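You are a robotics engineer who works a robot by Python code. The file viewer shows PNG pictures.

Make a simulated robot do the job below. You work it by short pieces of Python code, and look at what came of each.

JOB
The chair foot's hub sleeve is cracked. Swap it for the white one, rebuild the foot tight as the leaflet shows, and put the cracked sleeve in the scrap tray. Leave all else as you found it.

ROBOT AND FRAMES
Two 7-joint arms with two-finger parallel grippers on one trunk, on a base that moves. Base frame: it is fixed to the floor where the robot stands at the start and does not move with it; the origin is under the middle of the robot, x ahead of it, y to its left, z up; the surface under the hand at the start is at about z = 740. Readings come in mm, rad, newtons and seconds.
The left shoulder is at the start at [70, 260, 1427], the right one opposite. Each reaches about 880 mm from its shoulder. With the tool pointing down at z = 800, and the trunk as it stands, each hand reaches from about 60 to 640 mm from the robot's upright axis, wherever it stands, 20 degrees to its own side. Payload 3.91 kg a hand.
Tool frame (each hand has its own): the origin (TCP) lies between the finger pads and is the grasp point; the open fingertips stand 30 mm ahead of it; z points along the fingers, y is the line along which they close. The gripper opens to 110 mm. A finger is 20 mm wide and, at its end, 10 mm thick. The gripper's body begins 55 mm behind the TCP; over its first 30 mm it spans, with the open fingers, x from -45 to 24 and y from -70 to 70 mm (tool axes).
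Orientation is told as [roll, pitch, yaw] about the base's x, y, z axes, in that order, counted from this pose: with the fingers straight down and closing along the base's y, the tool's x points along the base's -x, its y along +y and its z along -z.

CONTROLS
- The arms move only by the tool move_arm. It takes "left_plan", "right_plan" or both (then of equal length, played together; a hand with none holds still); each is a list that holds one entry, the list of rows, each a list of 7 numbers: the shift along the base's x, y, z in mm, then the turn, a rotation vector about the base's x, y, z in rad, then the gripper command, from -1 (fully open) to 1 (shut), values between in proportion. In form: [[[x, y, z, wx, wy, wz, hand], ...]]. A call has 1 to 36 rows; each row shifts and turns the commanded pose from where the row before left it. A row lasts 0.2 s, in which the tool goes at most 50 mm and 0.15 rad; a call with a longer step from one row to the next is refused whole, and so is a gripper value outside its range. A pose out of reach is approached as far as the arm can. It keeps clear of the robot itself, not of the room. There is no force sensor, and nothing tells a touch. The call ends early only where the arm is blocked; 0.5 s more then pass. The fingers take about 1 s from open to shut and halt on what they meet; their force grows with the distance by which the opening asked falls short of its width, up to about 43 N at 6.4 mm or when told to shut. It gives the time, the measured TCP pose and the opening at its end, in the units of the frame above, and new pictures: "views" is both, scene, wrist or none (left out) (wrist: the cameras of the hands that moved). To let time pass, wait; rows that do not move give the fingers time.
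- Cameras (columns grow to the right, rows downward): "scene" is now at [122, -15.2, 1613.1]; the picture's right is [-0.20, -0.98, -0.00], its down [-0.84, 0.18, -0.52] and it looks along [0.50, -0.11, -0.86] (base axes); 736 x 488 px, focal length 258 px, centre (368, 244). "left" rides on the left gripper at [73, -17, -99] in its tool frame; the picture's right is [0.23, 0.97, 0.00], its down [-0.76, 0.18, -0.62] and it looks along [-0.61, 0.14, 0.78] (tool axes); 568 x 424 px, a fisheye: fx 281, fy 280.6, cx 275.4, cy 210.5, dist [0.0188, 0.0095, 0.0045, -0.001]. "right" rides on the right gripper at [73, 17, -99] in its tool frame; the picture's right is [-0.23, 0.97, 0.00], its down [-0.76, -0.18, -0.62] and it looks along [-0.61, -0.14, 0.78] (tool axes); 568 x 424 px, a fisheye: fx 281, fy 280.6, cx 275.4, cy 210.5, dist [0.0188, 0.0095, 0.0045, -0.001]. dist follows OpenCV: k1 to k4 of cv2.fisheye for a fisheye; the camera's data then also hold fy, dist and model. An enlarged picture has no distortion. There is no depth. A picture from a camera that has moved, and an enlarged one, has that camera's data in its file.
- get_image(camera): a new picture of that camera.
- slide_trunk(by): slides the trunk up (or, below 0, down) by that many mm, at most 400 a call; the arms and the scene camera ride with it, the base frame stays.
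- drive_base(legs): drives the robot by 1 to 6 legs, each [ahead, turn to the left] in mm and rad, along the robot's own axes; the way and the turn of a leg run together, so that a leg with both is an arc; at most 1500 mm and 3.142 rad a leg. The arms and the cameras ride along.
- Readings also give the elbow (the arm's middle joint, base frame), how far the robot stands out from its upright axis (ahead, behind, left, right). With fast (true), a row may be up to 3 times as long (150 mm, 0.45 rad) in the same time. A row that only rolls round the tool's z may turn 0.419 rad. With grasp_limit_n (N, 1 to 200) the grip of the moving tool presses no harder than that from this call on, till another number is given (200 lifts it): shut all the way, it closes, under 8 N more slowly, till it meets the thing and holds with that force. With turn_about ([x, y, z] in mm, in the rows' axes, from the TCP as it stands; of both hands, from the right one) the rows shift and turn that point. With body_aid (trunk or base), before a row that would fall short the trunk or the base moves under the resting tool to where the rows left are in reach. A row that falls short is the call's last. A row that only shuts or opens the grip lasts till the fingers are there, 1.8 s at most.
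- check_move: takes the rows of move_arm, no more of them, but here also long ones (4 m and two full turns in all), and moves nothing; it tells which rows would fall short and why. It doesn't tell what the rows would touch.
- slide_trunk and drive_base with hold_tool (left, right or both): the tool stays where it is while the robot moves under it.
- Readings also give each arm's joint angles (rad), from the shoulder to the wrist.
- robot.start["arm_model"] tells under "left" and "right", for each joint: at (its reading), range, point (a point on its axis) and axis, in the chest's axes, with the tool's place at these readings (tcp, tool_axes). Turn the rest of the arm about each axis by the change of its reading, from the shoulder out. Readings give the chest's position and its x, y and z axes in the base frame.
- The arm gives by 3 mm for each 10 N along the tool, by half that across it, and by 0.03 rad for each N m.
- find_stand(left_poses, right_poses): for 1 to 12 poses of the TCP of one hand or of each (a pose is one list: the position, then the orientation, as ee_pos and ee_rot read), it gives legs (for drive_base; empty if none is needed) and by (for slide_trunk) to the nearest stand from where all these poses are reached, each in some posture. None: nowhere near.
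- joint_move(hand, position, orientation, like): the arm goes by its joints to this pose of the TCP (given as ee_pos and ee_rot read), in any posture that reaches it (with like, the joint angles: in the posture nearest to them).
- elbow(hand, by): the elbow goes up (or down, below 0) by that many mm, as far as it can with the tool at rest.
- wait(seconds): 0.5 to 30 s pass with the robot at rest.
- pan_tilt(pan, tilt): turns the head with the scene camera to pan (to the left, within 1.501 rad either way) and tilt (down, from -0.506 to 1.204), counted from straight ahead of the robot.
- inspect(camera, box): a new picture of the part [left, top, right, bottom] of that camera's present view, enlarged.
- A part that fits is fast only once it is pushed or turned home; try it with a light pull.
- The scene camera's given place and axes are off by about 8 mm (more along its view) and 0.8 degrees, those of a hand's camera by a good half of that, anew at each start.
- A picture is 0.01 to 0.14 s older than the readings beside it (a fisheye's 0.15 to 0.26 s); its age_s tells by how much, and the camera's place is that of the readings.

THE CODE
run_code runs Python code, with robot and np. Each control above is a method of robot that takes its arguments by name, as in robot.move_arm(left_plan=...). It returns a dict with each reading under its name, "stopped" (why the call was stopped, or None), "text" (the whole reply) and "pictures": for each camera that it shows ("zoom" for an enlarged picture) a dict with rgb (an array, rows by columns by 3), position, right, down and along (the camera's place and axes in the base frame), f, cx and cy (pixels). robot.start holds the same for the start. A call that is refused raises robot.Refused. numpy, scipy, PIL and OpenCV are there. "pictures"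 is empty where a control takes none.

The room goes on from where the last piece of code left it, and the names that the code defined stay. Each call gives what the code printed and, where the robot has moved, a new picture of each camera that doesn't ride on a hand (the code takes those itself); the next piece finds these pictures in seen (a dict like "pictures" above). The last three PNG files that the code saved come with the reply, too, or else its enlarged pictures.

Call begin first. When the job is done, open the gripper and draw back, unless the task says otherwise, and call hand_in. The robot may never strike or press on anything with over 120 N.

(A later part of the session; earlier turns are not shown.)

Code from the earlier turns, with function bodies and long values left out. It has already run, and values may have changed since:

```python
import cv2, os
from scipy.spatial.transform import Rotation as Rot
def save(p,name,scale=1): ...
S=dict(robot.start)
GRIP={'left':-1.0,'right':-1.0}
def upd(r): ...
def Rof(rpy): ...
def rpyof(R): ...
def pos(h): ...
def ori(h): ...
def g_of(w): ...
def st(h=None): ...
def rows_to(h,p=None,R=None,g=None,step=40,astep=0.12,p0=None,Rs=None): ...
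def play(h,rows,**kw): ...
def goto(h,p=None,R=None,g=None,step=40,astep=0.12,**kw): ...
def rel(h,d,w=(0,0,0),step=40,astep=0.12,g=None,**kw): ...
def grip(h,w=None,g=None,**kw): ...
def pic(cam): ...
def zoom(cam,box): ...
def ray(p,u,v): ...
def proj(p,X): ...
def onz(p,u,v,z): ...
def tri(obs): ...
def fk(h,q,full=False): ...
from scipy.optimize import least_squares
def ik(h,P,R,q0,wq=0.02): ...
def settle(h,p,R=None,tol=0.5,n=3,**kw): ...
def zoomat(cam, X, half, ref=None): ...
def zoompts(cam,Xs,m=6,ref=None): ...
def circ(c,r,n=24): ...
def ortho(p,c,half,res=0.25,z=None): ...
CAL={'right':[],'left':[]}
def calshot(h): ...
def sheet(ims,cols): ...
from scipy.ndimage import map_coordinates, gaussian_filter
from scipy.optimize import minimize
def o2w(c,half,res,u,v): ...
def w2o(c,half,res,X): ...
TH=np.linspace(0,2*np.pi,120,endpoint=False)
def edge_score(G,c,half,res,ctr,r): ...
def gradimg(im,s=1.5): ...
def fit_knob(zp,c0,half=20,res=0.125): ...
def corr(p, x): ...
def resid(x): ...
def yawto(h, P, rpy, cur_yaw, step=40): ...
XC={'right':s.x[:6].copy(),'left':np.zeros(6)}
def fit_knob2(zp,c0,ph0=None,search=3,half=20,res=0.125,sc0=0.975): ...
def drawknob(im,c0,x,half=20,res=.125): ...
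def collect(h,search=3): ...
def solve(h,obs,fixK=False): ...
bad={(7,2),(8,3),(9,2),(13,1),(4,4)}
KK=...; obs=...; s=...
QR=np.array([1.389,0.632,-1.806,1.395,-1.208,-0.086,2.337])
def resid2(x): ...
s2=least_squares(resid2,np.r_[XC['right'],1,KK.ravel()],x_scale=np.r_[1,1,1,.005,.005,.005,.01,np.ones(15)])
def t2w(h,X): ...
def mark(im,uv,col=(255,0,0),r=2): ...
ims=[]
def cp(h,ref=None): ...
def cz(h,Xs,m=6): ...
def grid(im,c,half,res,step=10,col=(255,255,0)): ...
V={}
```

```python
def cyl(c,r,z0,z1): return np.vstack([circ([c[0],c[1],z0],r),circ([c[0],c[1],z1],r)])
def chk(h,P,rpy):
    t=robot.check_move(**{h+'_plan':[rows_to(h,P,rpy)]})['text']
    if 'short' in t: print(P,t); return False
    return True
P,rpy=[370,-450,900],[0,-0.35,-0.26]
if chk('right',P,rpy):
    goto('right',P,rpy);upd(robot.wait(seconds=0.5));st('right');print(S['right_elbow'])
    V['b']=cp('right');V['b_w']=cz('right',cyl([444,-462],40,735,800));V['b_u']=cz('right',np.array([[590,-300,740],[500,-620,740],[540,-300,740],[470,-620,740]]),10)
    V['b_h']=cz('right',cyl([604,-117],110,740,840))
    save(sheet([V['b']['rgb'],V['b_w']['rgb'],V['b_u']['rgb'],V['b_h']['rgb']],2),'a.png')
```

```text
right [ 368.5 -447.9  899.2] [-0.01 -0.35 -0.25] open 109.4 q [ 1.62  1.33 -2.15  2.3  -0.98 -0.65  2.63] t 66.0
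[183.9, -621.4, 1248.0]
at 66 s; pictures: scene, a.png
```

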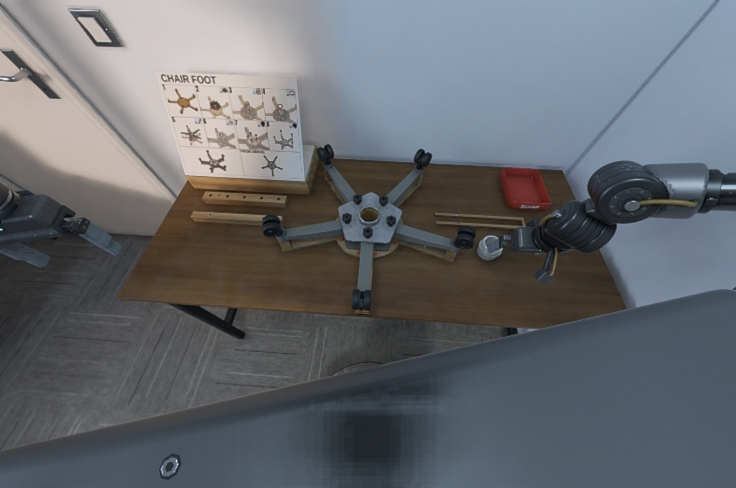

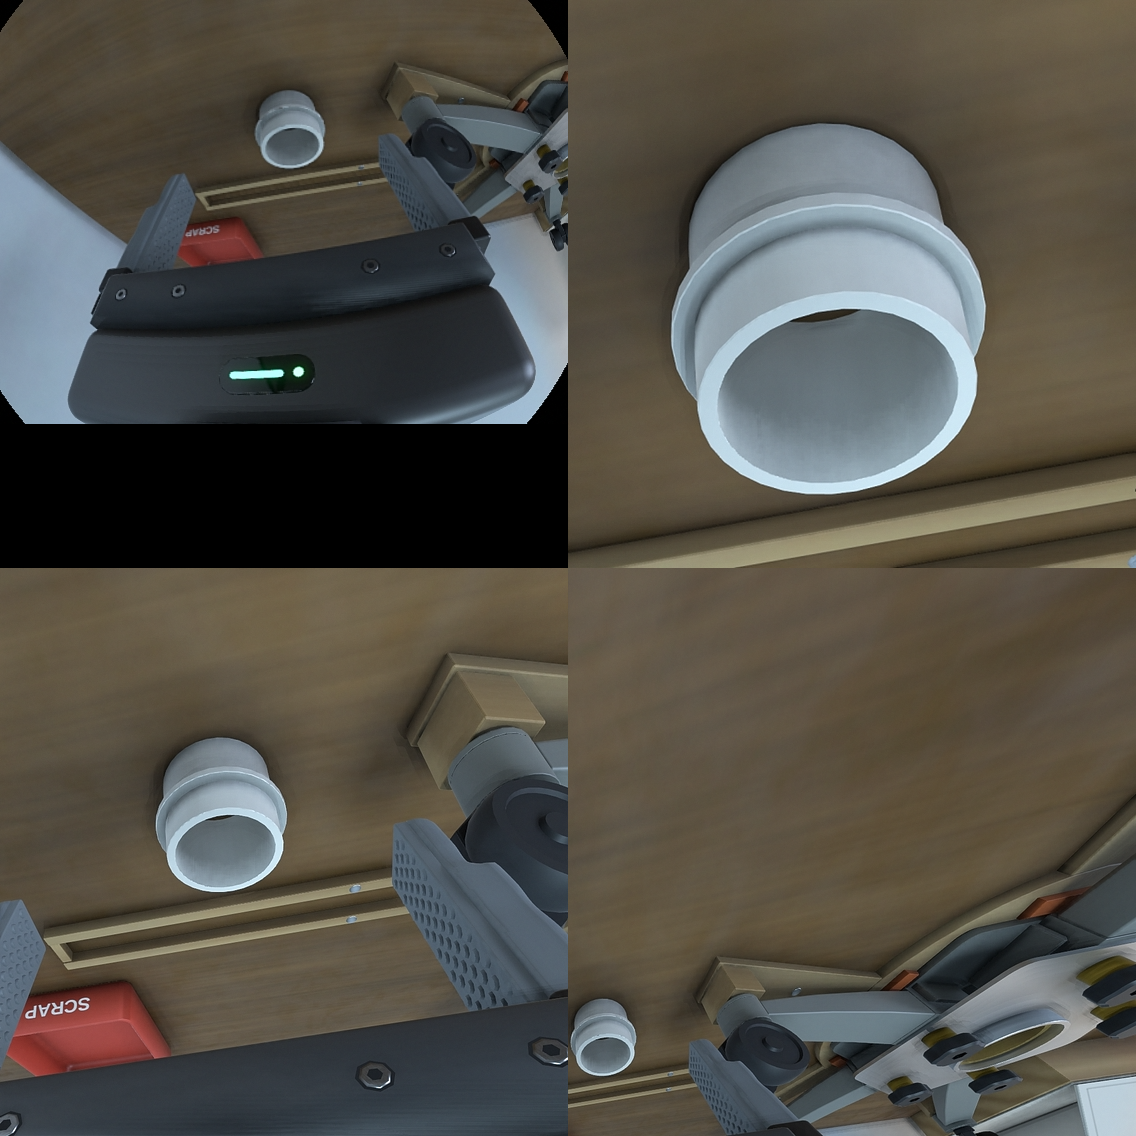

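```python
goto('right',[380,-470,980],[0,0,-0.26]);st('right')
def fitcircle(views,x0,fix=None):
    # views: list of (pic, [(u,v),...]); x=(cx,cy,z,r)
    x0=np.array(x0,float);free=[i for i in range(4) if not fix or i not in fix]
    def f(y):
        x=x0.copy();x[free]=y;o=[]
        for p,pts in views:
            for u,v in pts:
                X=onz(p,u,v,x[2]);o.append(np.hypot(X[0]-x[0],X[1]-x[1])-x[3])
        return o
    s=least_squares(f,x0[free]);x=x0.copy();x[free]=s.x;return x,np.round(np.abs(s.fun).max(),2)
def edgecircle(pics,x0,rs,arcs=None,sig=(4,2,1.2),fixz=False,fixr=False,verbose=False):
    # x0=(cx,cy,z); rs radii list; maximise gradient along concentric circles in all pics
    x=np.r_[x0,rs].astype(float)
    for sg in sig:
        Gs=[]
        for p in pics:
            g=np.log(p['rgb'].astype(float)+15)
            Gs.append(([gaussian_filter(g[...,c],sg,order=(0,1))*sg for c in range(3)],[gaussian_filter(g[...,c],sg,order=(1,0))*sg for c in range(3)]))
        free=[0,1]+([] if fixz else [2])+([] if fixr else list(range(3,len(x))))
        def f(y):
            xx=x.copy();xx[free]=y;t=0
            for p,(Gx,Gy) in zip(pics,Gs):
                for r in xx[3:]:
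                    uv=proj(p,circ(xx[:3],r,90));tn=np.roll(uv,-1,0)-np.roll(uv,1,0);tn/=np.linalg.norm(tn,axis=1)[:,None]
                    a=0
                    for c in range(3):
                        a=a+(map_coordinates(Gx[c],[uv[:,1],uv[:,0]],order=1)*tn[:,1]-map_coordinates(Gy[c],[uv[:,1],uv[:,0]],order=1)*tn[:,0])**2
                    t+=np.tanh(np.sqrt(a)/0.2).mean()
            return -t
        y0=x[free];s=minimize(f,y0,method='Nelder-Mead',options=dict(initial_simplex=np.vstack([y0,y0+np.eye(len(y0))*0.15*sg]),xatol=0.01,fatol=1e-6));x[free]=s.x
    return x,-s.fun/len(pics)/len(rs)
def overlay(p,circles=(),pts=None):
    im=p['rgb'].copy()
    for c in circles: mark(im,proj(p,circ(c[:3],c[3],60)),(255,0,0),1)
    if pts is not None: mark(im,proj(p,pts),(0,255,0),2)
    return im
a,b=V['a_w'],V['b_w']
o=lambda L:[(u-568,v) for u,v in L]
xo,e=fitcircle([(a,[(275,183),(143,330),(300,505),(425,360)]),(b,o([(840,292),(698,395),(825,493),(976,385)]))],[444,-462,790,28]);print('outer',xo,e)
xi,e=fitcircle([(a,[(270,212),(163,335),(298,486),(403,360)]),(b,o([(840,309),(718,398),(828,483),(958,385)]))],[444,-462,790,24]);print('inner',xi,e)
xw,sc_=edgecircle([a,b],xo[:3],[xo[3],xi[3]]);print(xw,sc_)
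print('flange',fitcircle([(a,[(275,152),(400,215),(447,340),(410,455)]),(b,o([(840,205),(677,330),(985,315),(740,237),(930,232)]))],[xw[0],xw[1],775,32],fix=[0,1]))
print('base',fitcircle([(b,o([(830,124),(730,162),(910,158),(690,240),(940,205)]))],[xw[0],xw[1],742,xw[3]],fix=[0,1]))
print('base in',fitcircle([(a,[(320,433),(213,290),(250,395)]),(b,o([(830,321)]))],[xw[0],xw[1],742,xw[4]],fix=[0,1]))
a,b=V['a_u'],V['b_u']
print('screw1',tri([(a,358,326),(b,355,888-568)]));print('screw2',tri([(a,362,373),(b,351,919-568)]))
print('corner',tri([(a,54,383),(b,46,934-568)]))
```

```text
right [ 379.3 -471.4  979.5] [ 0.   -0.01 -0.27] open 109.4 q [ 1.87  1.29 -2.01  2.13 -1.4  -0.01  2.65] t 67.0
outer [ 444.62 -463.08  793.96   29.  ] 0.47
inner [ 444.72 -463.17  794.24   24.91] 0.2
[ 444.6  -463.25  794.21   28.94   24.94] 0.7534834873825571
flange (array([ 444.6 , -463.25,  775.88,   33.4 ]), np.float64(0.78))
base (array([ 444.6 , -463.25,  742.98,   28.65]), np.float64(0.46))
base in (array([ 444.6 , -463.25,  742.31,   24.98]), np.float64(0.45))
screw1 (array([ 562.95, -412.14,  749.77]), [0.37, 0.37])
screw2 (array([ 598.04, -422.11,  749.34]), [0.31, 0.31])
corner (array([ 500.99, -630.64,  746.32]), [1.9, 1.9])
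at 67 s; pictures: scene
```

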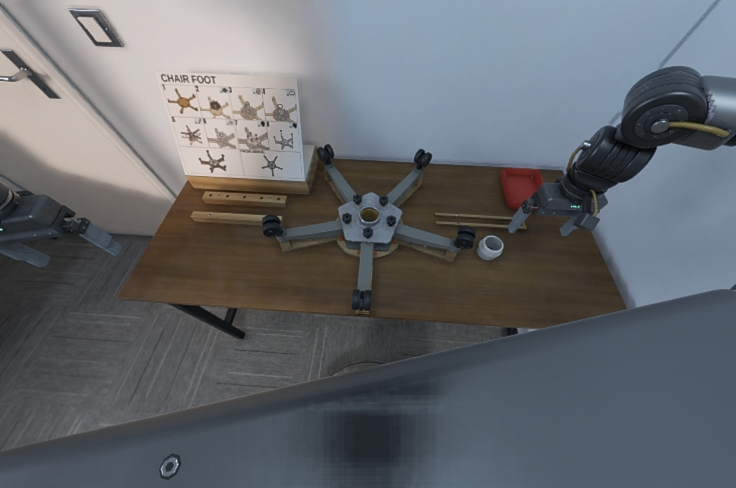

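```python
HC=KK.mean(0);print(HC,np.linalg.norm(KK[:,:2]-HC[:2],axis=1),np.degrees(np.arctan2(*(KK-HC)[:,1::-1].T)))
goto('right',[480,-170,980],[0,0,0.37]);st('right')
P,rpy=[490,-162,885],[0,-0.5,0.37]
if chk('right',P,rpy):
    goto('right',P,rpy);upd(robot.wait(seconds=0.5));st('right');print(S['right_elbow'])
    V['c']=cp('right');V['c_h']=cz('right',cyl([604,-117],100,750,840),0)
    V['c_k0']=cz('right',cyl(KK[0],22,795,835),2);V['c_k4']=cz('right',cyl(KK[4],22,795,835),2)
    V['c_c']=cz('right',cyl(HC,40,795,825),2);V['c_g']=cz('right',cyl([545,-140],45,750,810),2)
    save(sheet([V[k]['rgb'] for k in ['c','c_h','c_k0','c_k4','c_c','c_g']],3),'a.png')
```

```text
[ 604.32 -117.34  833.3 ] [70.07 70.15 70.06 70.11 70.03] [ 164.64   92.69   20.64  -51.4  -123.3 ]
right [ 483.2 -167.6  983. ] [-0.01  0.01  0.37] open 109.4 q [ 1.79  0.4  -1.95  1.92 -1.24  0.1   2.7 ] t 69.1
right [ 489.4 -163.   882.5] [ 0.01 -0.5   0.37] open 109.4 q [ 1.48  0.55 -2.01  2.08 -0.87 -0.74  2.53] t 71.2
[403.3, -436.4, 1214.7]
at 71 s; pictures: scene, a.png
```

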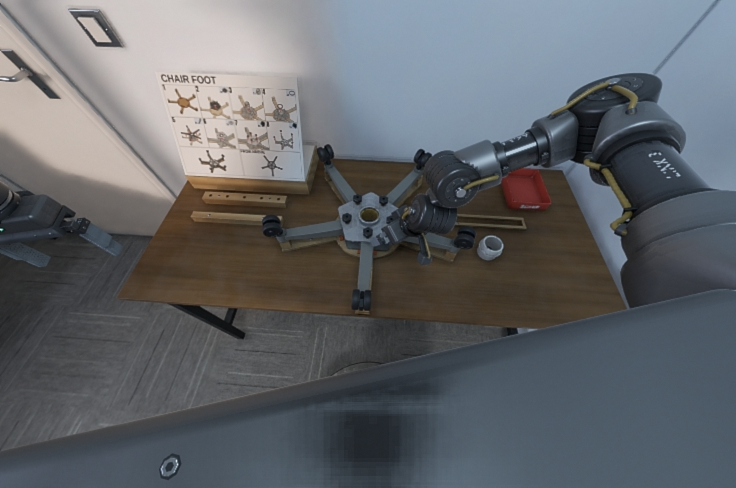

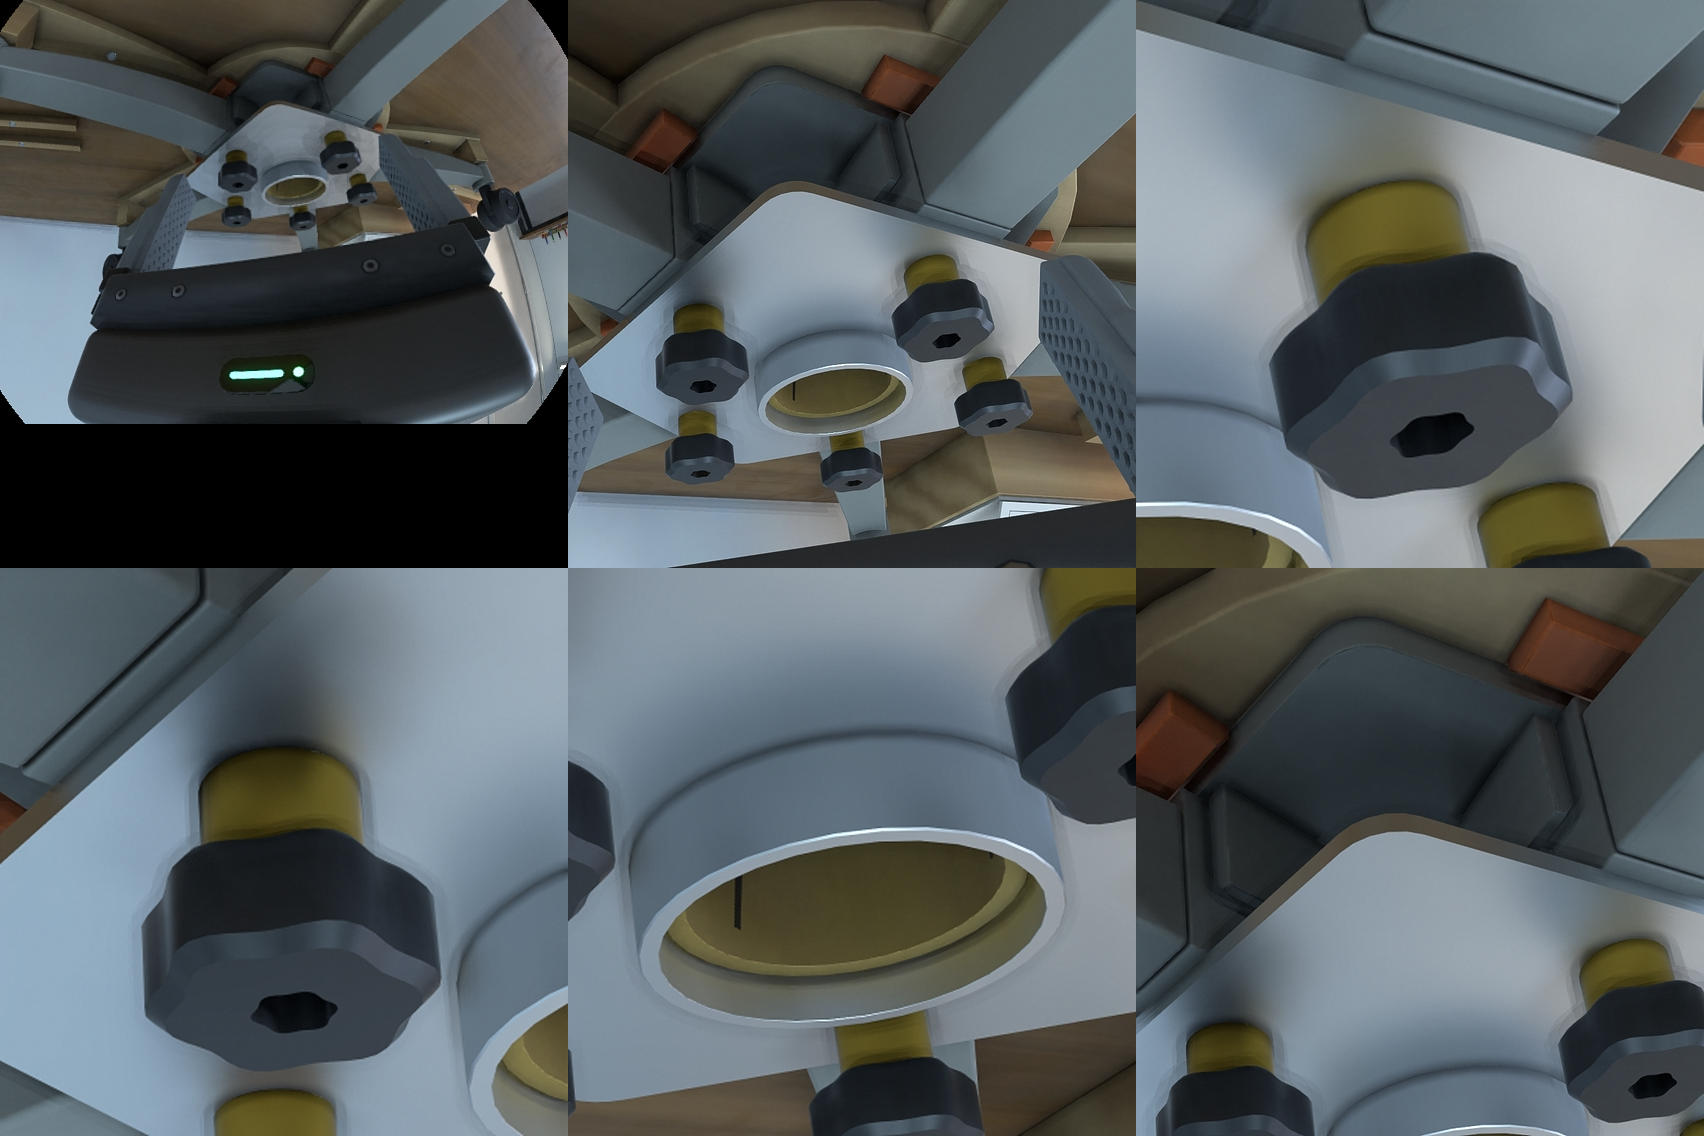

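```python
goto('right',[490,-165,960],[0,0,0.37]);st('right')
k4=V['c_k4'];sh=lambda L,du,dv:[(u-du,v-dv) for u,v in L]
print('knob top check',onz(k4,294,1012-568,833.5),KK[4], onz(V['c_k0'],1432-1136,435,833.5),KK[0])
print('brass base',fitcircle([(k4,sh([(280,747),(225,761),(203,790),(335,757),(360,785)],0,568))],[KK[4][0],KK[4][1],805,9],fix=[0,1]))
print('brass base0',fitcircle([(V['c_k0'],sh([(1400,180),(1335,197),(1308,235),(1445,192),(1458,215)],1136,0))],[KK[0][0],KK[0][1],805,9],fix=[0,1]))
cc=V['c_c']
print('boss base',fitcircle([(cc,sh([(890,731),(760,755),(665,810),(632,865),(1000,752)],568,568))],[HC[0],HC[1],805,34],fix=[0,1]))
print('boss top',fitcircle([(cc,sh([(900,828),(750,860),(641,955),(800,1028),(950,1005),(1064,900)],568,568))],[HC[0],HC[1],815,34],fix=[0,1]))
print('boss top in',fitcircle([(cc,sh([(900,840),(660,955),(800,1020),(1046,905)],568,568))],[HC[0],HC[1],815,30],fix=[0,1]))
print('sleeve top in',fitcircle([(cc,sh([(800,966),(720,950),(686,915),(900,952),(980,915),(1005,870)],568,568))],[HC[0],HC[1],805,25],fix=[0,1]))
# star height: bottom edge of the near side
def starpts(c,z,s=1.0,ph=np.radians(44.6),r0=14.9,a=1.1): 
    r=s*(r0+a*np.cos(6*(TH-ph)));return np.c_[c[0]+r*np.cos(TH),c[1]+r*np.sin(TH),0*TH+z]
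im=k4['rgb'].copy()
for z_,col in((831.5,(255,0,0)),(819.5,(0,255,0))): mark(im,proj(k4,starpts(KK[4],z_)),col,1)
save(im,'a.png')
c=CAL['right'][0]
im=ortho(corr(c['zs'][0],XC['right']),[KK[0][0],KK[0][1],831.5],20,0.05);save(grid(im,[KK[0][0],KK[0][1],831.5],20,0.05,5),'b.png')
```

```text
right [ 488.1 -165.9  959.5] [-0.01 -0.    0.37] open 109.4 q [ 1.73  0.39 -1.96  1.88 -1.22  0.04  2.67] t 73.3
knob top check [ 565.17 -176.02  833.5 ] [ 565.87 -175.87  833.73] [535.48 -99.21 833.5 ] [536.75 -98.78 833.41]
brass base (array([ 565.87, -175.87,  805.07,    8.85]), np.float64(0.1))
brass base0 (array([536.75, -98.78, 804.25,   8.75]), np.float64(0.49))
boss base (array([ 604.32, -117.34,  804.96,   32.72]), np.float64(0.66))
boss top (array([ 604.32, -117.34,  820.77,   32.75]), np.float64(0.61))
boss top in (array([ 604.32, -117.34,  820.52,   29.7 ]), np.float64(0.16))
sleeve top in (array([ 604.32, -117.34,  812.6 ,   25.09]), np.float64(0.36))
at 73 s; pictures: scene, a.png, b.png
```

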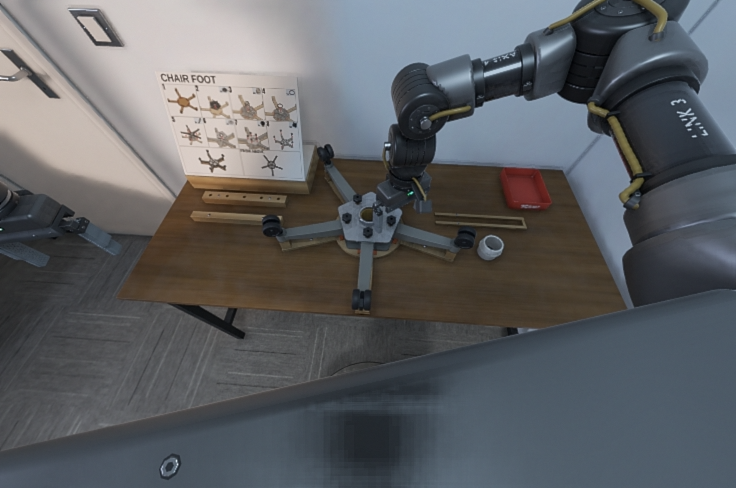

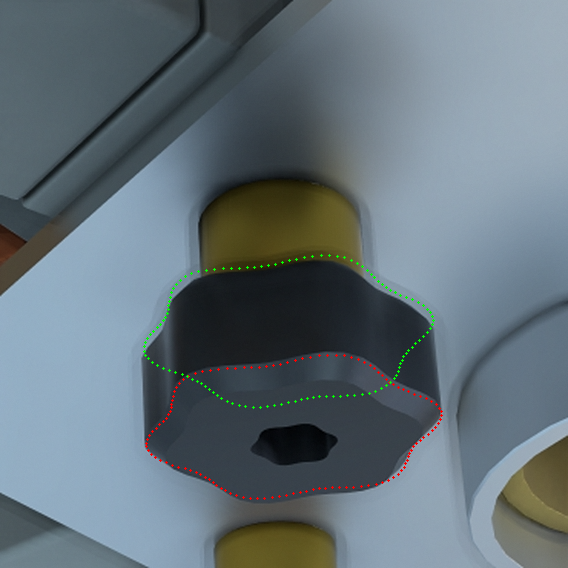

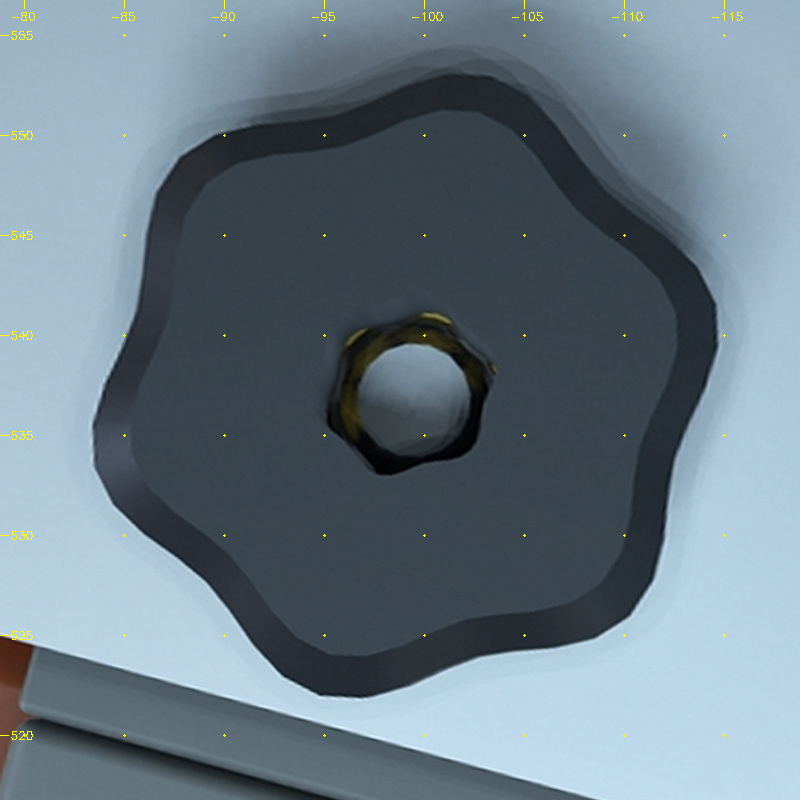

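```python
def smooth_rows(d,w,g,step=30,astep=0.12,n=None):
    d=np.array(d,float);w=np.array(w,float)
    if n is None: n=int(max(1,np.ceil(np.linalg.norm(d)/step*1.5),np.ceil(np.linalg.norm(w)/astep*1.5)))
    t=np.linspace(0,1,n+1);s_=np.diff(3*t**2-2*t**3)
    return [list(map(float,np.r_[d*k,w*k,g])) for k in s_]
def bad_(r):
    L=[l for l in r['text'].split('\n') if 'reach' in l or 'block' in l]
    if L or r.get('stopped'): print('!!',L,r.get('stopped'));return True
    return False
def mv(h,p=None,R=None,g=None,step=35,astep=0.13,hold=1,**kw):
    d=np.zeros(3) if p is None else np.array(p,float)-pos(h)
    if R is None: w=np.zeros(3)
    else:
        R=np.array(R,float)
        if R.shape==(3,): R=Rof(R)
        w=Rot.from_matrix(R@ori(h).T).as_rotvec()
    g=GRIP[h] if g is None else g
    r=play(h,smooth_rows(d,w,g,step,astep)+[[0,0,0,0,0,0,g]]*hold,**kw)
    return not bad_(r)
def dm(h,d=(0,0,0),w=(0,0,0),g=None,step=35,astep=0.13,hold=1,n=None,**kw):
    g=GRIP[h] if g is None else g
    r=play(h,smooth_rows(d,w,g,step,astep,n)+[[0,0,0,0,0,0,g]]*hold,**kw)
    return not bad_(r)
def yaw(h): return S[h+'_ee_rot'][2]
def q7(h): return S[h+'_joint angles'][6]
def stp(h,t=''): print(t,pos(h),['%.3f'%a for a in S[h+'_ee_rot']],'op',S[h+'_opening'],'q',np.round(S[h+'_joint angles'],2))
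h='right'
tgt=np.r_[KK[4][:2],890]
mv(h,tgt,[0,0,np.radians(44.6)],g=g_of(42));stp(h)
upd(robot.wait(seconds=0.5));stp(h)
upd(robot.wait(seconds=0.5));stp(h)
settle(h,tgt,[0,0,np.radians(44.6)],tol=0.3);stp(h,'settled');print(tgt)
for i in range(4):
    rel(h,[0,0,0],[0,0,np.pi/3],astep=0.27);stp(h)
for i in range(2):
    rel(h,[0,0,0],[0,0,-2*np.pi/3],astep=0.4);stp(h)
print(S['chest position'],S['robot x, y, heading'])
```

```text
[ 567.  -174.8  891.8] ['-0.006', '0.004', '0.774'] op 42.3 q [ 1.61  0.29 -2.08  1.44 -1.08  0.09  1.96]
 [ 566.9 -174.8  892.1] ['-0.005', '0.002', '0.774'] op 42.3 q [ 1.61  0.29 -2.08  1.44 -1.08  0.09  1.96]
 [ 566.9 -174.9  892.1] ['-0.005', '0.004', '0.774'] op 42.3 q [ 1.61  0.29 -2.08  1.44 -1.08  0.09  1.96]
settled [ 564.7 -175.8  889.1] ['-0.001', '-0.004', '0.774'] op 42.3 q [ 1.6   0.3  -2.08  1.45 -1.08  0.09  1.96]
[ 565.87 -175.87  890.  ]
 [ 565.9 -176.2  888.4] ['-0.001', '-0.001', '1.827'] op 42.3 q [ 1.65  0.27 -2.19  1.46 -0.98  0.14  0.96]
 [ 565.5 -175.9  888.3] ['0.000', '-0.003', '2.872'] op 42.3 q [ 1.68  0.26 -2.23  1.47 -0.95  0.17 -0.07]
 [ 564.5 -175.4  888.8] ['0.000', '-0.004', '-2.364'] op 42.3 q [ 1.71  0.24 -2.27  1.49 -0.92  0.19 -1.09]
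 [ 565.  -175.1  889.2] ['-0.001', '-0.003', '-1.318'] op 42.3 q [ 1.71  0.26 -2.22  1.5  -0.96  0.17 -2.15]
 [ 565.  -175.3  889.1] ['-0.002', '-0.005', '2.869'] op 42.3 q [ 1.54  0.33 -1.91  1.43 -1.22  0.03 -0.19]
 [ 564.7 -176.8  890. ] ['0.001', '-0.003', '0.772'] op 42.3 q [ 1.54  0.34 -1.89  1.44 -1.24  0.01  1.9 ]
[1.4, -0.1, 1253.3] [1.6, -2.1, -0.001]
at 86 s; pictures: scene
```

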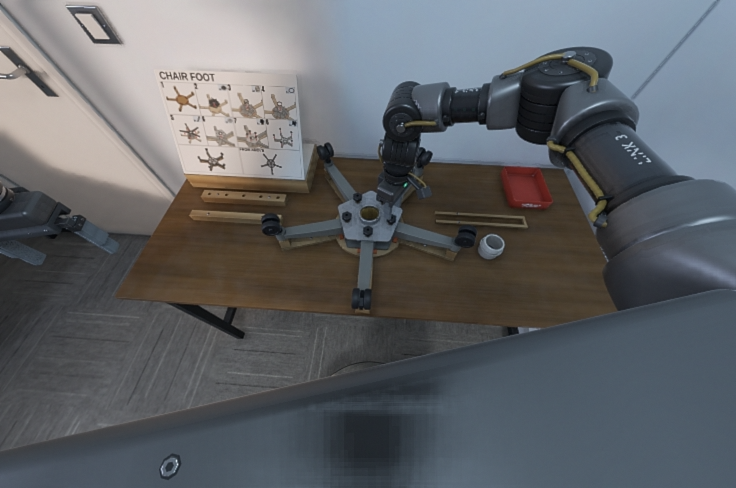

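```python
CMD={}
def sync(h): CMD[h]=[pos(h),ori(h)]
sync('left');sync('right')
def play(h,rows,**kw):
    r=None
    for i in range(0,len(rows),36):
        rr_=rows[i:i+36]
        r=upd(robot.move_arm(**{h+'_plan':[rr_]},**kw))
        GRIP[h]=rr_[-1][6]
        for x in rr_:
            CMD[h][0]=CMD[h][0]+np.array(x[:3]);CMD[h][1]=Rot.from_rotvec(x[3:6]).as_matrix()@CMD[h][1]
        if r.get('stopped') or 'out of reach' in r['text']:
            sync(h);break
    return r
def asR(R):
    R=np.array(R,float); return Rof(R) if R.shape==(3,) else R
def mv(h,p=None,R=None,g=None,step=35,astep=0.13,hold=1,n=None,**kw):
    d=np.zeros(3) if p is None else np.array(p,float)-CMD[h][0]
    w=np.zeros(3) if R is None else Rot.from_matrix(asR(R)@CMD[h][1].T).as_rotvec()
    return dm(h,d,w,g,step,astep,hold,n,**kw)
def err(h): return pos(h)-CMD[h][0],Rot.from_matrix(ori(h)@CMD[h][1].T).as_rotvec()
def stp(h,t=''):
    e,w=err(h);print(t,pos(h).round(1),'yaw %.3f'%yaw(h),'| e',e.round(1),'mrad',(w*1000).round(0),'| op',S[h+'_opening'],'q',np.round(S[h+'_joint angles'],2))
def jm(h,P,rpy,like=None):
    like=S[h+'_joint angles'] if like is None else like
    r=upd(robot.joint_move(hand=h,position=list(map(float,P)),orientation=list(map(float,rpy)),like=list(map(float,like))))
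    CMD[h]=[np.array(P,float),Rof(rpy)]; return r
def wt(s=0.5): return upd(robot.wait(seconds=s))
Y0=np.radians(44.6)
jm(h,np.r_[KK[4][:2],895],[0,0,Y0]);stp(h)
mv(h,np.r_[KK[4][:2],872]);stp(h)
zp=cz(h,cyl(KK[4],35,815,845));x,sc_,im=fit_knob2(zp,KK[4],Y0,2);print(x,KK[4]);save(zp,'a.png')
mv(h,np.r_[KK[4][:2],849],n=4);stp(h)
zp=cz(h,cyl(KK[4],35,815,845));x,sc_,im=fit_knob2(zp,KK[4],Y0,2);print(x,KK[4]);save(zp,'b.png')
```

```text
[ 566.  -176.6  894.9] yaw 0.776 | e [ 0.1 -0.7 -0.1] mrad [ 1. -5. -2.] | op 42.3 q [ 1.55  0.33 -1.91  1.44 -1.22  0.02  1.91]
 [ 565.6 -175.3  873.1] yaw 0.776 | e [-0.3  0.6  1.1] mrad [ 1. -4. -2.] | op 42.3 q [ 1.51  0.32 -1.93  1.4  -1.19  0.    1.88]
[ 565.63 -173.53    0.78    0.98] [ 565.87 -175.87  833.73]
 [ 565.1 -175.3  848.5] yaw 0.773 | e [-0.8  0.6 -0.5] mrad [ 4. -3. -5.] | op 42.3 q [ 1.46  0.31 -1.94  1.35 -1.16 -0.02  1.86]
[ 565.61 -173.65    0.78    0.99] [ 565.87 -175.87  833.73]
at 89 s; pictures: scene, a.png, b.png
```

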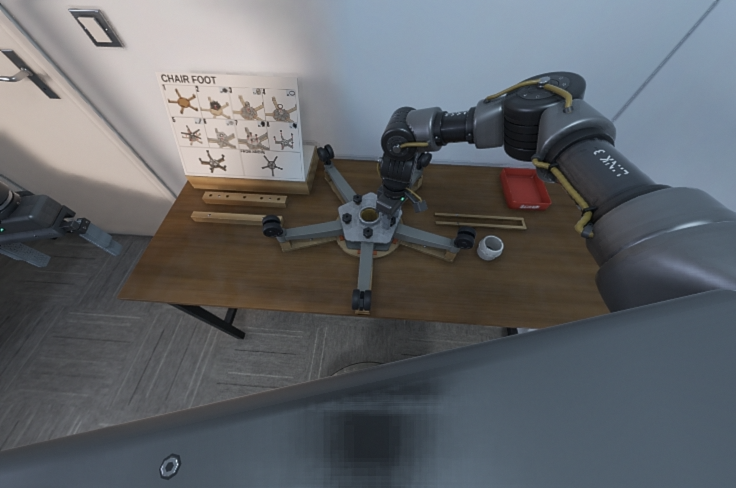

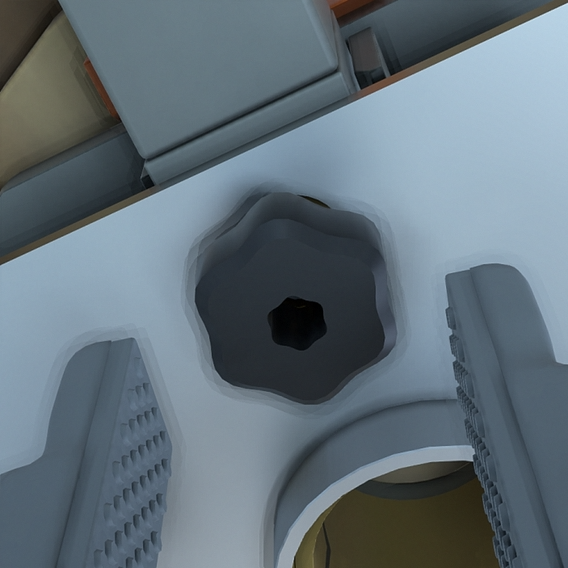

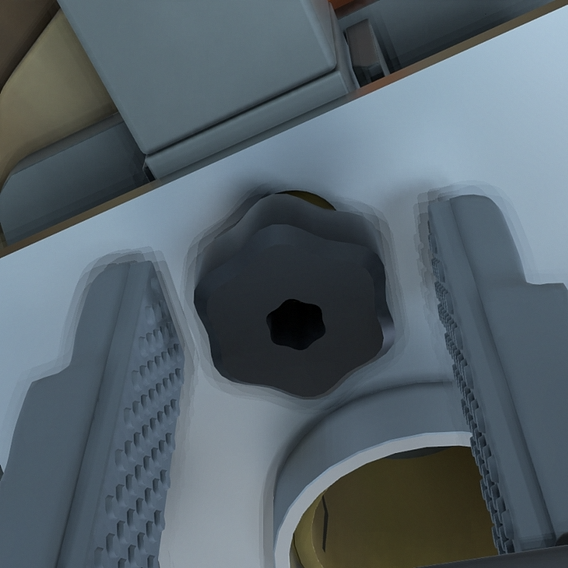

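```python
def seek(h,c,ph=None,search=3,show=None):
    zp=cz(h,cyl(c,28,c[2]-10,c[2]+5));x,sc_,im=fit_knob2(zp,np.array(c,float),ph,search)
    if show: save(drawknob(im,c,x),show)
    return x,sc_,zp
def roll(h,a,d=(0,0,0),astep=0.35,hold=0,**kw):
    return dm(h,d,[0,0,a],astep=astep,hold=hold,**kw)
mv(h,np.r_[565.6,-174,868],n=3)
res=[]
for k in range(4):
    if k: roll(h,np.pi/2 if k<3 else np.pi/3,hold=1)
    x,sc_,zp=seek(h,KK[4],Y0);stp(h);print('   ',x,round(sc_,3));res.append((zp,*proj(zp,[x[0],x[1],KK[4][2]])[0]))
print(tri(res))
```

```text
[ 565.2 -173.4  868.1] yaw 0.773 | e [-0.4  0.6  0.1] mrad [ 4. -6. -5.] | op 42.3 q [ 1.49  0.32 -1.92  1.39 -1.19 -0.01  1.88]
    [ 566.76 -175.64    0.78    0.98] 0.098
 [ 565.6 -173.3  867.6] yaw 2.354 | e [-0.   0.7 -0.4] mrad [-1.  4.  5.] | op 42.3 q [ 1.61  0.25 -2.21  1.42 -0.96  0.13  0.42]
    [ 564.34 -174.82    0.79    0.98] 0.107
 [ 565.1 -173.8  867.6] yaw -2.361 | e [-0.5  0.2 -0.4] mrad [1. 4. 2.] | op 42.3 q [ 1.63  0.24 -2.23  1.43 -0.94  0.14 -1.14]
    [ 565.96 -175.89    0.82    0.98] 0.103
 [ 565.3 -173.4  867. ] yaw -1.314 | e [-0.3  0.6 -1. ] mrad [-1. -3.  2.] | op 42.3 q [ 1.65  0.23 -2.26  1.44 -0.91  0.15 -2.16]
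    [ 566.62 -176.6     0.78    0.98] 0.11
(array([ 566.03, -175.74,  835.27]), [0.36, 1.15, 0.64, 0.53])
at 95 s; pictures: scene, 239_zoom.png, 242_zoom.png, 245_zoom.png
```

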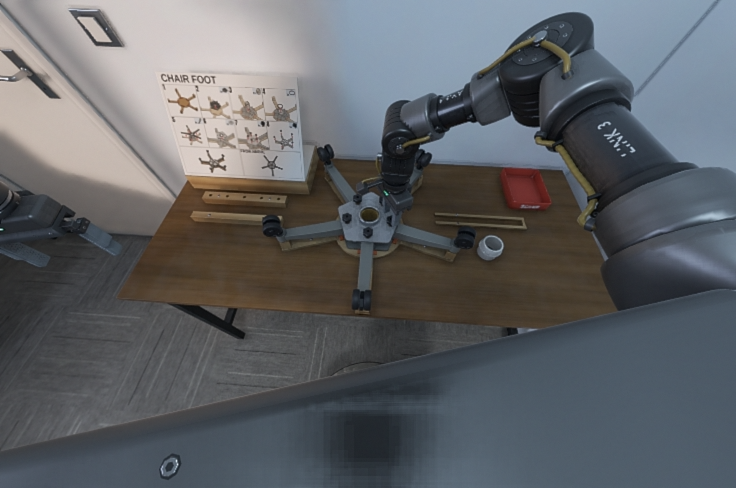

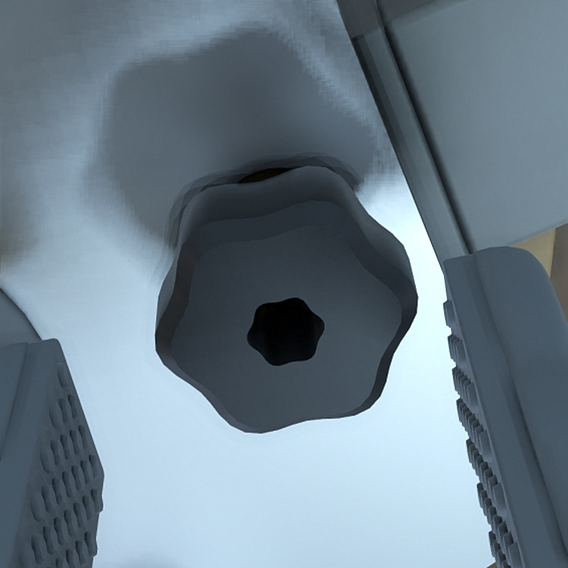

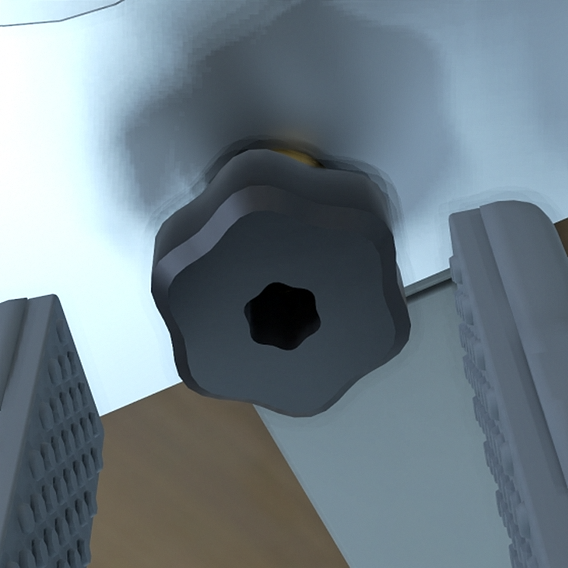

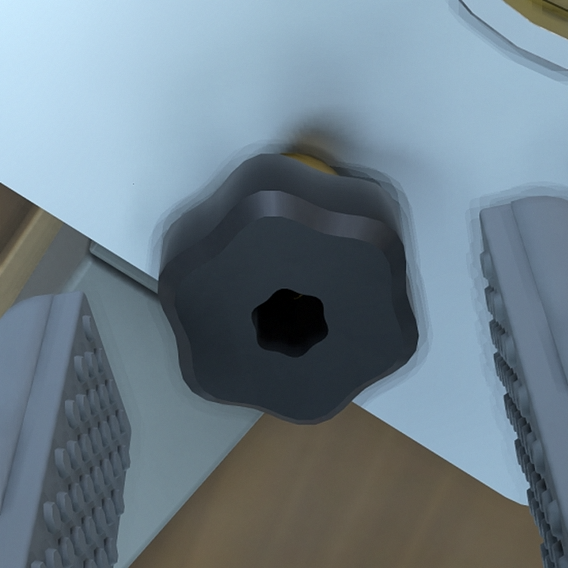

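```python
roll(h,-4*np.pi/3)
mv(h,np.r_[KK[4][:2],849],[0,0,Y0],n=4);stp(h)
grip(h,g=1.0,grasp_limit_n=200);stp(h,'closed')
for k in range(4):
    ok=roll(h,np.pi/3,astep=0.3,hold=1);stp(h)
    if not ok: break
zp=cz(h,cyl(KK[4],35,805,845));save(zp,'a.png')
```

```text
[ 564.5 -175.2  847.6] yaw 0.782 | e [-1.4  0.7 -1.4] mrad [-2.  2.  4.] | op 42.3 q [ 1.4   0.32 -1.83  1.31 -1.24 -0.08  1.79]
closed [ 564.7 -175.1  847.6] yaw 0.782 | e [-1.2  0.8 -1.4] mrad [-2.  2.  4.] | op 30.2 q [ 1.4   0.32 -1.83  1.31 -1.24 -0.08  1.8 ]
 [ 564.  -175.   847.7] yaw 1.827 | e [-1.9  0.9 -1.3] mrad [ 0. -1.  1.] | op 30.2 q [ 1.51  0.29 -2.04  1.37 -1.08  0.03  0.85]
 [ 564.6 -176.6  848.3] yaw 2.871 | e [-1.3 -0.7 -0.7] mrad [ 2. -1. -2.] | op 30.2 q [ 1.59  0.26 -2.2   1.41 -0.95  0.11 -0.12]
 [ 564.5 -176.5  847.8] yaw -2.364 | e [-1.4 -0.6 -1.2] mrad [ 1.  4. -1.] | op 30.2 q [ 1.6   0.24 -2.24  1.4  -0.92  0.13 -1.15]
 [ 566.2 -176.1  847.1] yaw -1.314 | e [ 0.3 -0.2 -1.9] mrad [-2.  3.  2.] | op 30.2 q [ 1.61  0.24 -2.25  1.41 -0.92  0.14 -2.19]
at 108 s; pictures: scene, a.png
```

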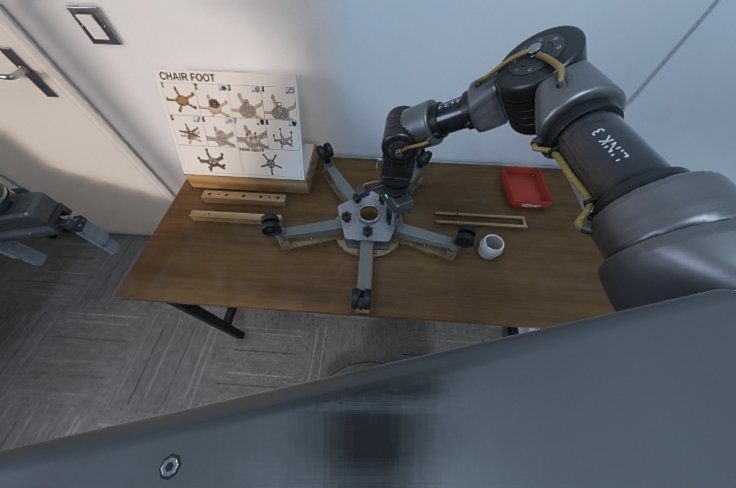

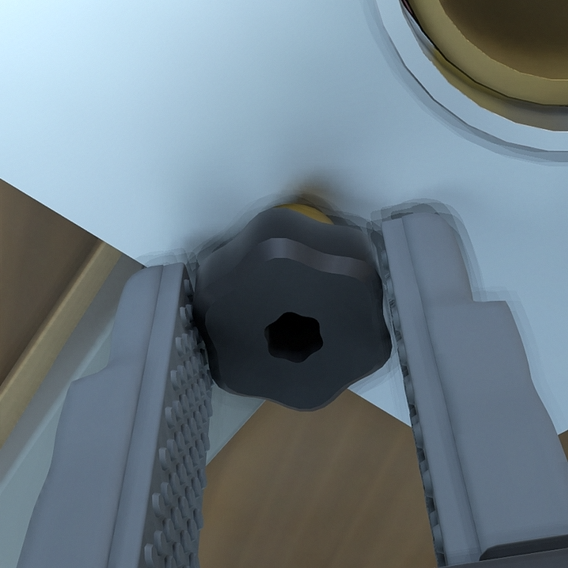

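```python
def knob_in_hand(h,zt=14.5,show=None):
    # top face of the held knob in tool frame, assuming its depth zt
    zp=cz(h,t2w(h,[[x,y,z] for x in(-24,24) for y in(-24,24) for z in (10,45)]),0)
    c=t2w(h,[0,0,zt])[0]
    x,sc_,im=fit_knob2(zp,c,None,2.8)
    T=ori(h).T@(np.r_[x[:2],c[2]]-pos(h))
    if show: save(zp,show)
    return T,x,sc_,zp
print(knob_in_hand(h)[:3])
for k in range(3):
    dm(h,[0,0,1.5],n=1,hold=2);stp(h)
print(knob_in_hand(h,show='a.png')[:3])
```

```text
(array([-2.04,  1.12, 14.5 ]), array([ 567.76, -177.82,    0.77,    1.  ]), np.float64(0.10616267703605961))
 [ 566.2 -176.1  847.1] yaw -1.314 | e [ 0.3 -0.2 -3.4] mrad [-2.  3.  2.] | op 30.2 q [ 1.61  0.24 -2.24  1.42 -0.92  0.14 -2.19]
 [ 566.2 -176.1  847.1] yaw -1.314 | e [ 0.3 -0.2 -4.9] mrad [-2.  3.  2.] | op 30.2 q [ 1.61  0.24 -2.24  1.42 -0.92  0.14 -2.19]
 [ 566.2 -176.2  847.1] yaw -1.314 | e [ 0.3 -0.3 -6.4] mrad [-1.  4.  2.] | op 30.2 q [ 1.61  0.24 -2.24  1.42 -0.92  0.14 -2.19]
(array([-0.57,  1.18, 14.5 ]), array([ 567.43, -176.47,    0.78,    1.  ]), np.float64(0.1061167640142057))
at 110 s; pictures: scene, a.png
```

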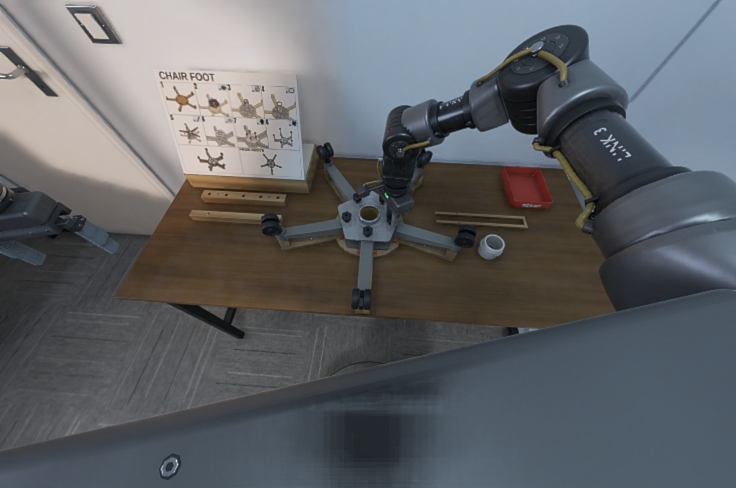

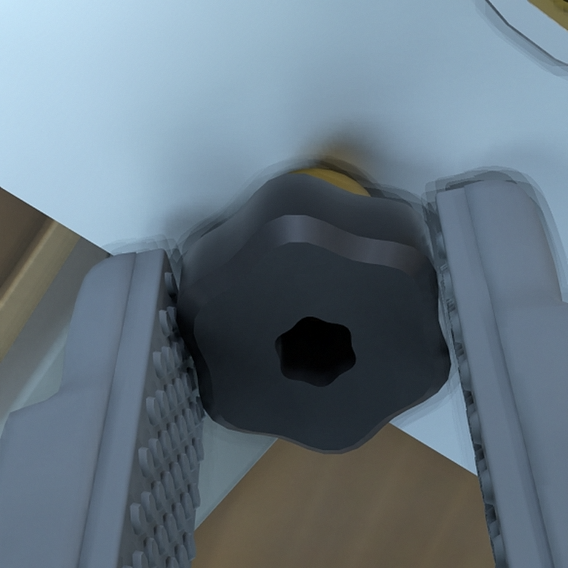

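```python
def regrip(h,c,z,back,w=42):
    # unload, open, roll back, close again at height z
    mv(h,np.r_[CMD[h][0][:2],pos(h)[2]],n=1,hold=0)
    grip(h,w)
    d=np.r_[c[:2],z]-CMD[h][0]
    roll(h,back,d,astep=0.4,hold=1)
    grip(h,g=1.0)
regrip(h,KK[4],849,-4*np.pi/3);stp(h,'closed');print(knob_in_hand(h)[:3])
z0=pos(h)[2]
dm(h,[0,0,2.0],n=1,hold=0)
for k in range(4):
    ok=roll(h,np.pi/3,[0,0,0.25],astep=0.4,hold=1);stp(h)
    if not ok: break
print(knob_in_hand(h,show='a.png')[:3])
```

```text
closed [ 566.5 -175.3  849.9] yaw 0.777 | e [0.6 0.6 0.9] mrad [-4. -1. -1.] | op 30.4 q [ 1.38  0.33 -1.76  1.31 -1.28 -0.11  1.78]
(array([-0.2 ,  1.17, 14.5 ]), array([ 565.83, -174.37,    0.78,    0.97]), np.float64(0.10601919749726343))
 [ 565.9 -175.2  850.2] yaw 1.827 | e [ 0.   0.7 -1. ] mrad [-0. -3.  1.] | op 30.4 q [ 1.47  0.31 -1.94  1.35 -1.15 -0.02  0.8 ]
 [ 565.5 -174.9  850. ] yaw 2.868 | e [-0.4  1.  -1.5] mrad [ 5.  2. -5.] | op 30.4 q [ 1.56  0.26 -2.15  1.39 -0.99  0.09 -0.15]
 [ 565.7 -175.3  850.2] yaw -2.365 | e [-0.2  0.6 -1.5] mrad [-1.  4. -2.] | op 30.4 q [ 1.6   0.24 -2.24  1.4  -0.92  0.13 -1.15]
 [ 567.1 -177.3  850.8] yaw -1.314 | e [ 1.2 -1.4 -1.2] mrad [-1. -0.  2.] | op 30.4 q [ 1.62  0.23 -2.27  1.41 -0.89  0.15 -2.18]
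(array([ 2.3 ,  0.98, 14.5 ]), array([ 567.46, -174.84,    0.77,    0.98]), np.float64(0.10931795711329775))
at 122 s; pictures: scene, a.png
```

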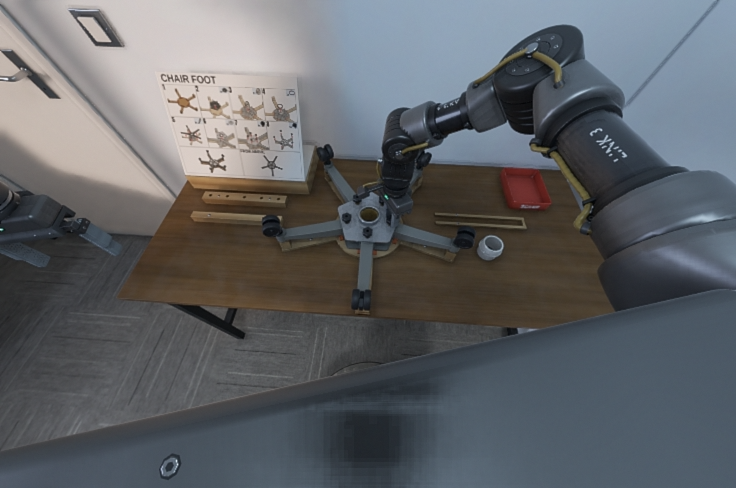

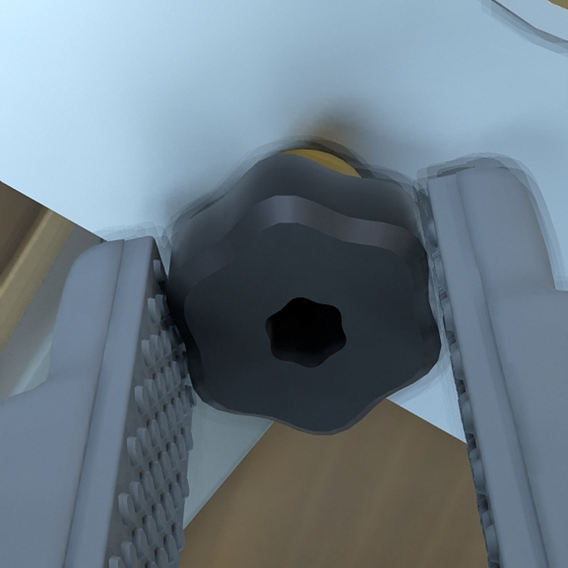

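```python
for k in range(2):
    dm(h,[0,0,1.5],n=1,hold=2);stp(h)
print(knob_in_hand(h,show='a.png')[:3])
```

```text
[ 567.1 -177.3  850.8] yaw -1.314 | e [ 1.2 -1.4 -2.7] mrad [-1. -0.  2.] | op 30.4 q [ 1.62  0.23 -2.27  1.41 -0.89  0.15 -2.18]
 [ 567.1 -177.3  850.8] yaw -1.314 | e [ 1.2 -1.4 -4.2] mrad [0. 2. 2.] | op 30.4 q [ 1.62  0.23 -2.27  1.42 -0.89  0.14 -2.18]
(array([ 2.13,  1.03, 14.5 ]), array([ 567.52, -174.97,    0.77,    0.98]), np.float64(0.10718300390612609))
at 123 s; pictures: scene, a.png
```

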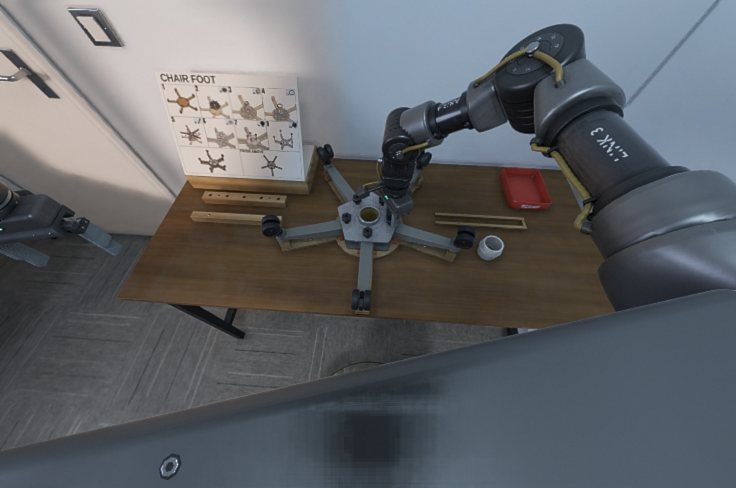

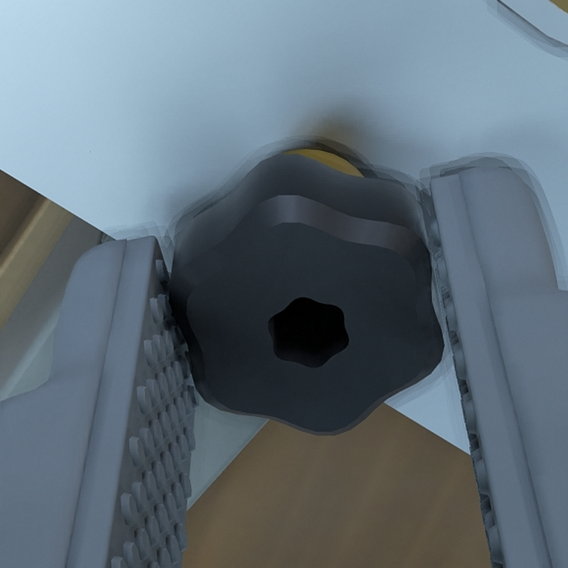

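```python
ANG=np.radians(164.66-72*np.arange(5)); KN=np.c_[HC[0]+70.05*np.cos(ANG),HC[1]+70.05*np.sin(ANG),np.full(5,833.4)]
print(KN-KK)
mv(h,np.r_[CMD[h][0][:2],pos(h)[2]],n=1,hold=0);grip(h,42)
dm(h,[0,0,30]);roll(h,-4*np.pi/3,astep=0.4)
def heights(h,ks=range(5),ph=None,zs=None):
    out={}
    ref=cp(h)
    for j in ks:
        c=KN[j].copy()
        if zs is not None: c[2]=zs[j]
        zp=corr(zoompts(h,cyl(c,24,c[2]-5,c[2]+5),2,ref),XC[h]);x,sc_,im=fit_knob2(zp,c,ph,2.8)
        o,d=ray(zp,*proj(zp,[x[0],x[1],c[2]])[0]);out[j]=(o,d,x,sc_,zp)
    return out
def rel_height(out,j,refs):
    off=np.mean([out[k][2][:2]-KN[k][:2] for k in refs],0)
    o,d=out[j][:2];t=(KN[j][:2]+off-o[:2])@d[:2]/(d[:2]@d[:2]);X=o+t*d
    return X[2]-833.4,X[:2]-KN[j][:2]-off,off
mv(h,[520,-150,900],[0,0,0.37]);stp(h)
out=heights(h,ph=Y0)
for j in range(5): print(j,out[j][2],round(out[j][3],3),rel_height(out,j,[k for k in (0,1,3) if k!=j]))
save(sheet([out[j][4]['rgb'] for j in (0,4)],2),'a.png')
```

```text
[[ 0.01 -0.03 -0.01]
 [ 0.04 -0.1   0.35]
 [-0.02  0.02  0.62]
 [ 0.02  0.09 -0.13]
 [-0.05  0.01 -0.33]]
 [ 520.  -150.5  899.9] yaw 0.365 | e [ 0.  -0.5 -0.1] mrad [-1.  2. -5.] | op 42.3 q [ 1.54  0.33 -1.88  1.62 -1.25 -0.05  2.49]
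0 [539.45 -96.38   0.77   0.96] 0.045 (np.float64(7.061601024915376), array([ 0.68, -0.97]), array([-1.74,  0.79]))
1 [598.61 -47.11   0.84   0.98] 0.054 (np.float64(-3.288825912894822), array([-0.42,  0.56]), array([0.84, 1.87]))
2 [672.81 -94.74   0.83   0.96] 0.01 (np.float64(1.5965596545328253), array([ 1.19, -4.03]), array([-0.26,  1.33]))
3 [ 647.07 -170.72    0.78    0.97] 0.061 (np.float64(-0.9516479168700016), array([-0.  , -0.05]), array([0.11, 1.34]))
4 [ 563.09 -172.42    0.72    0.99] 0.066 (np.float64(-3.9448275492308085), array([0.17, 1.89]), array([-0.26,  1.33]))
at 132 s; pictures: scene, a.png
```

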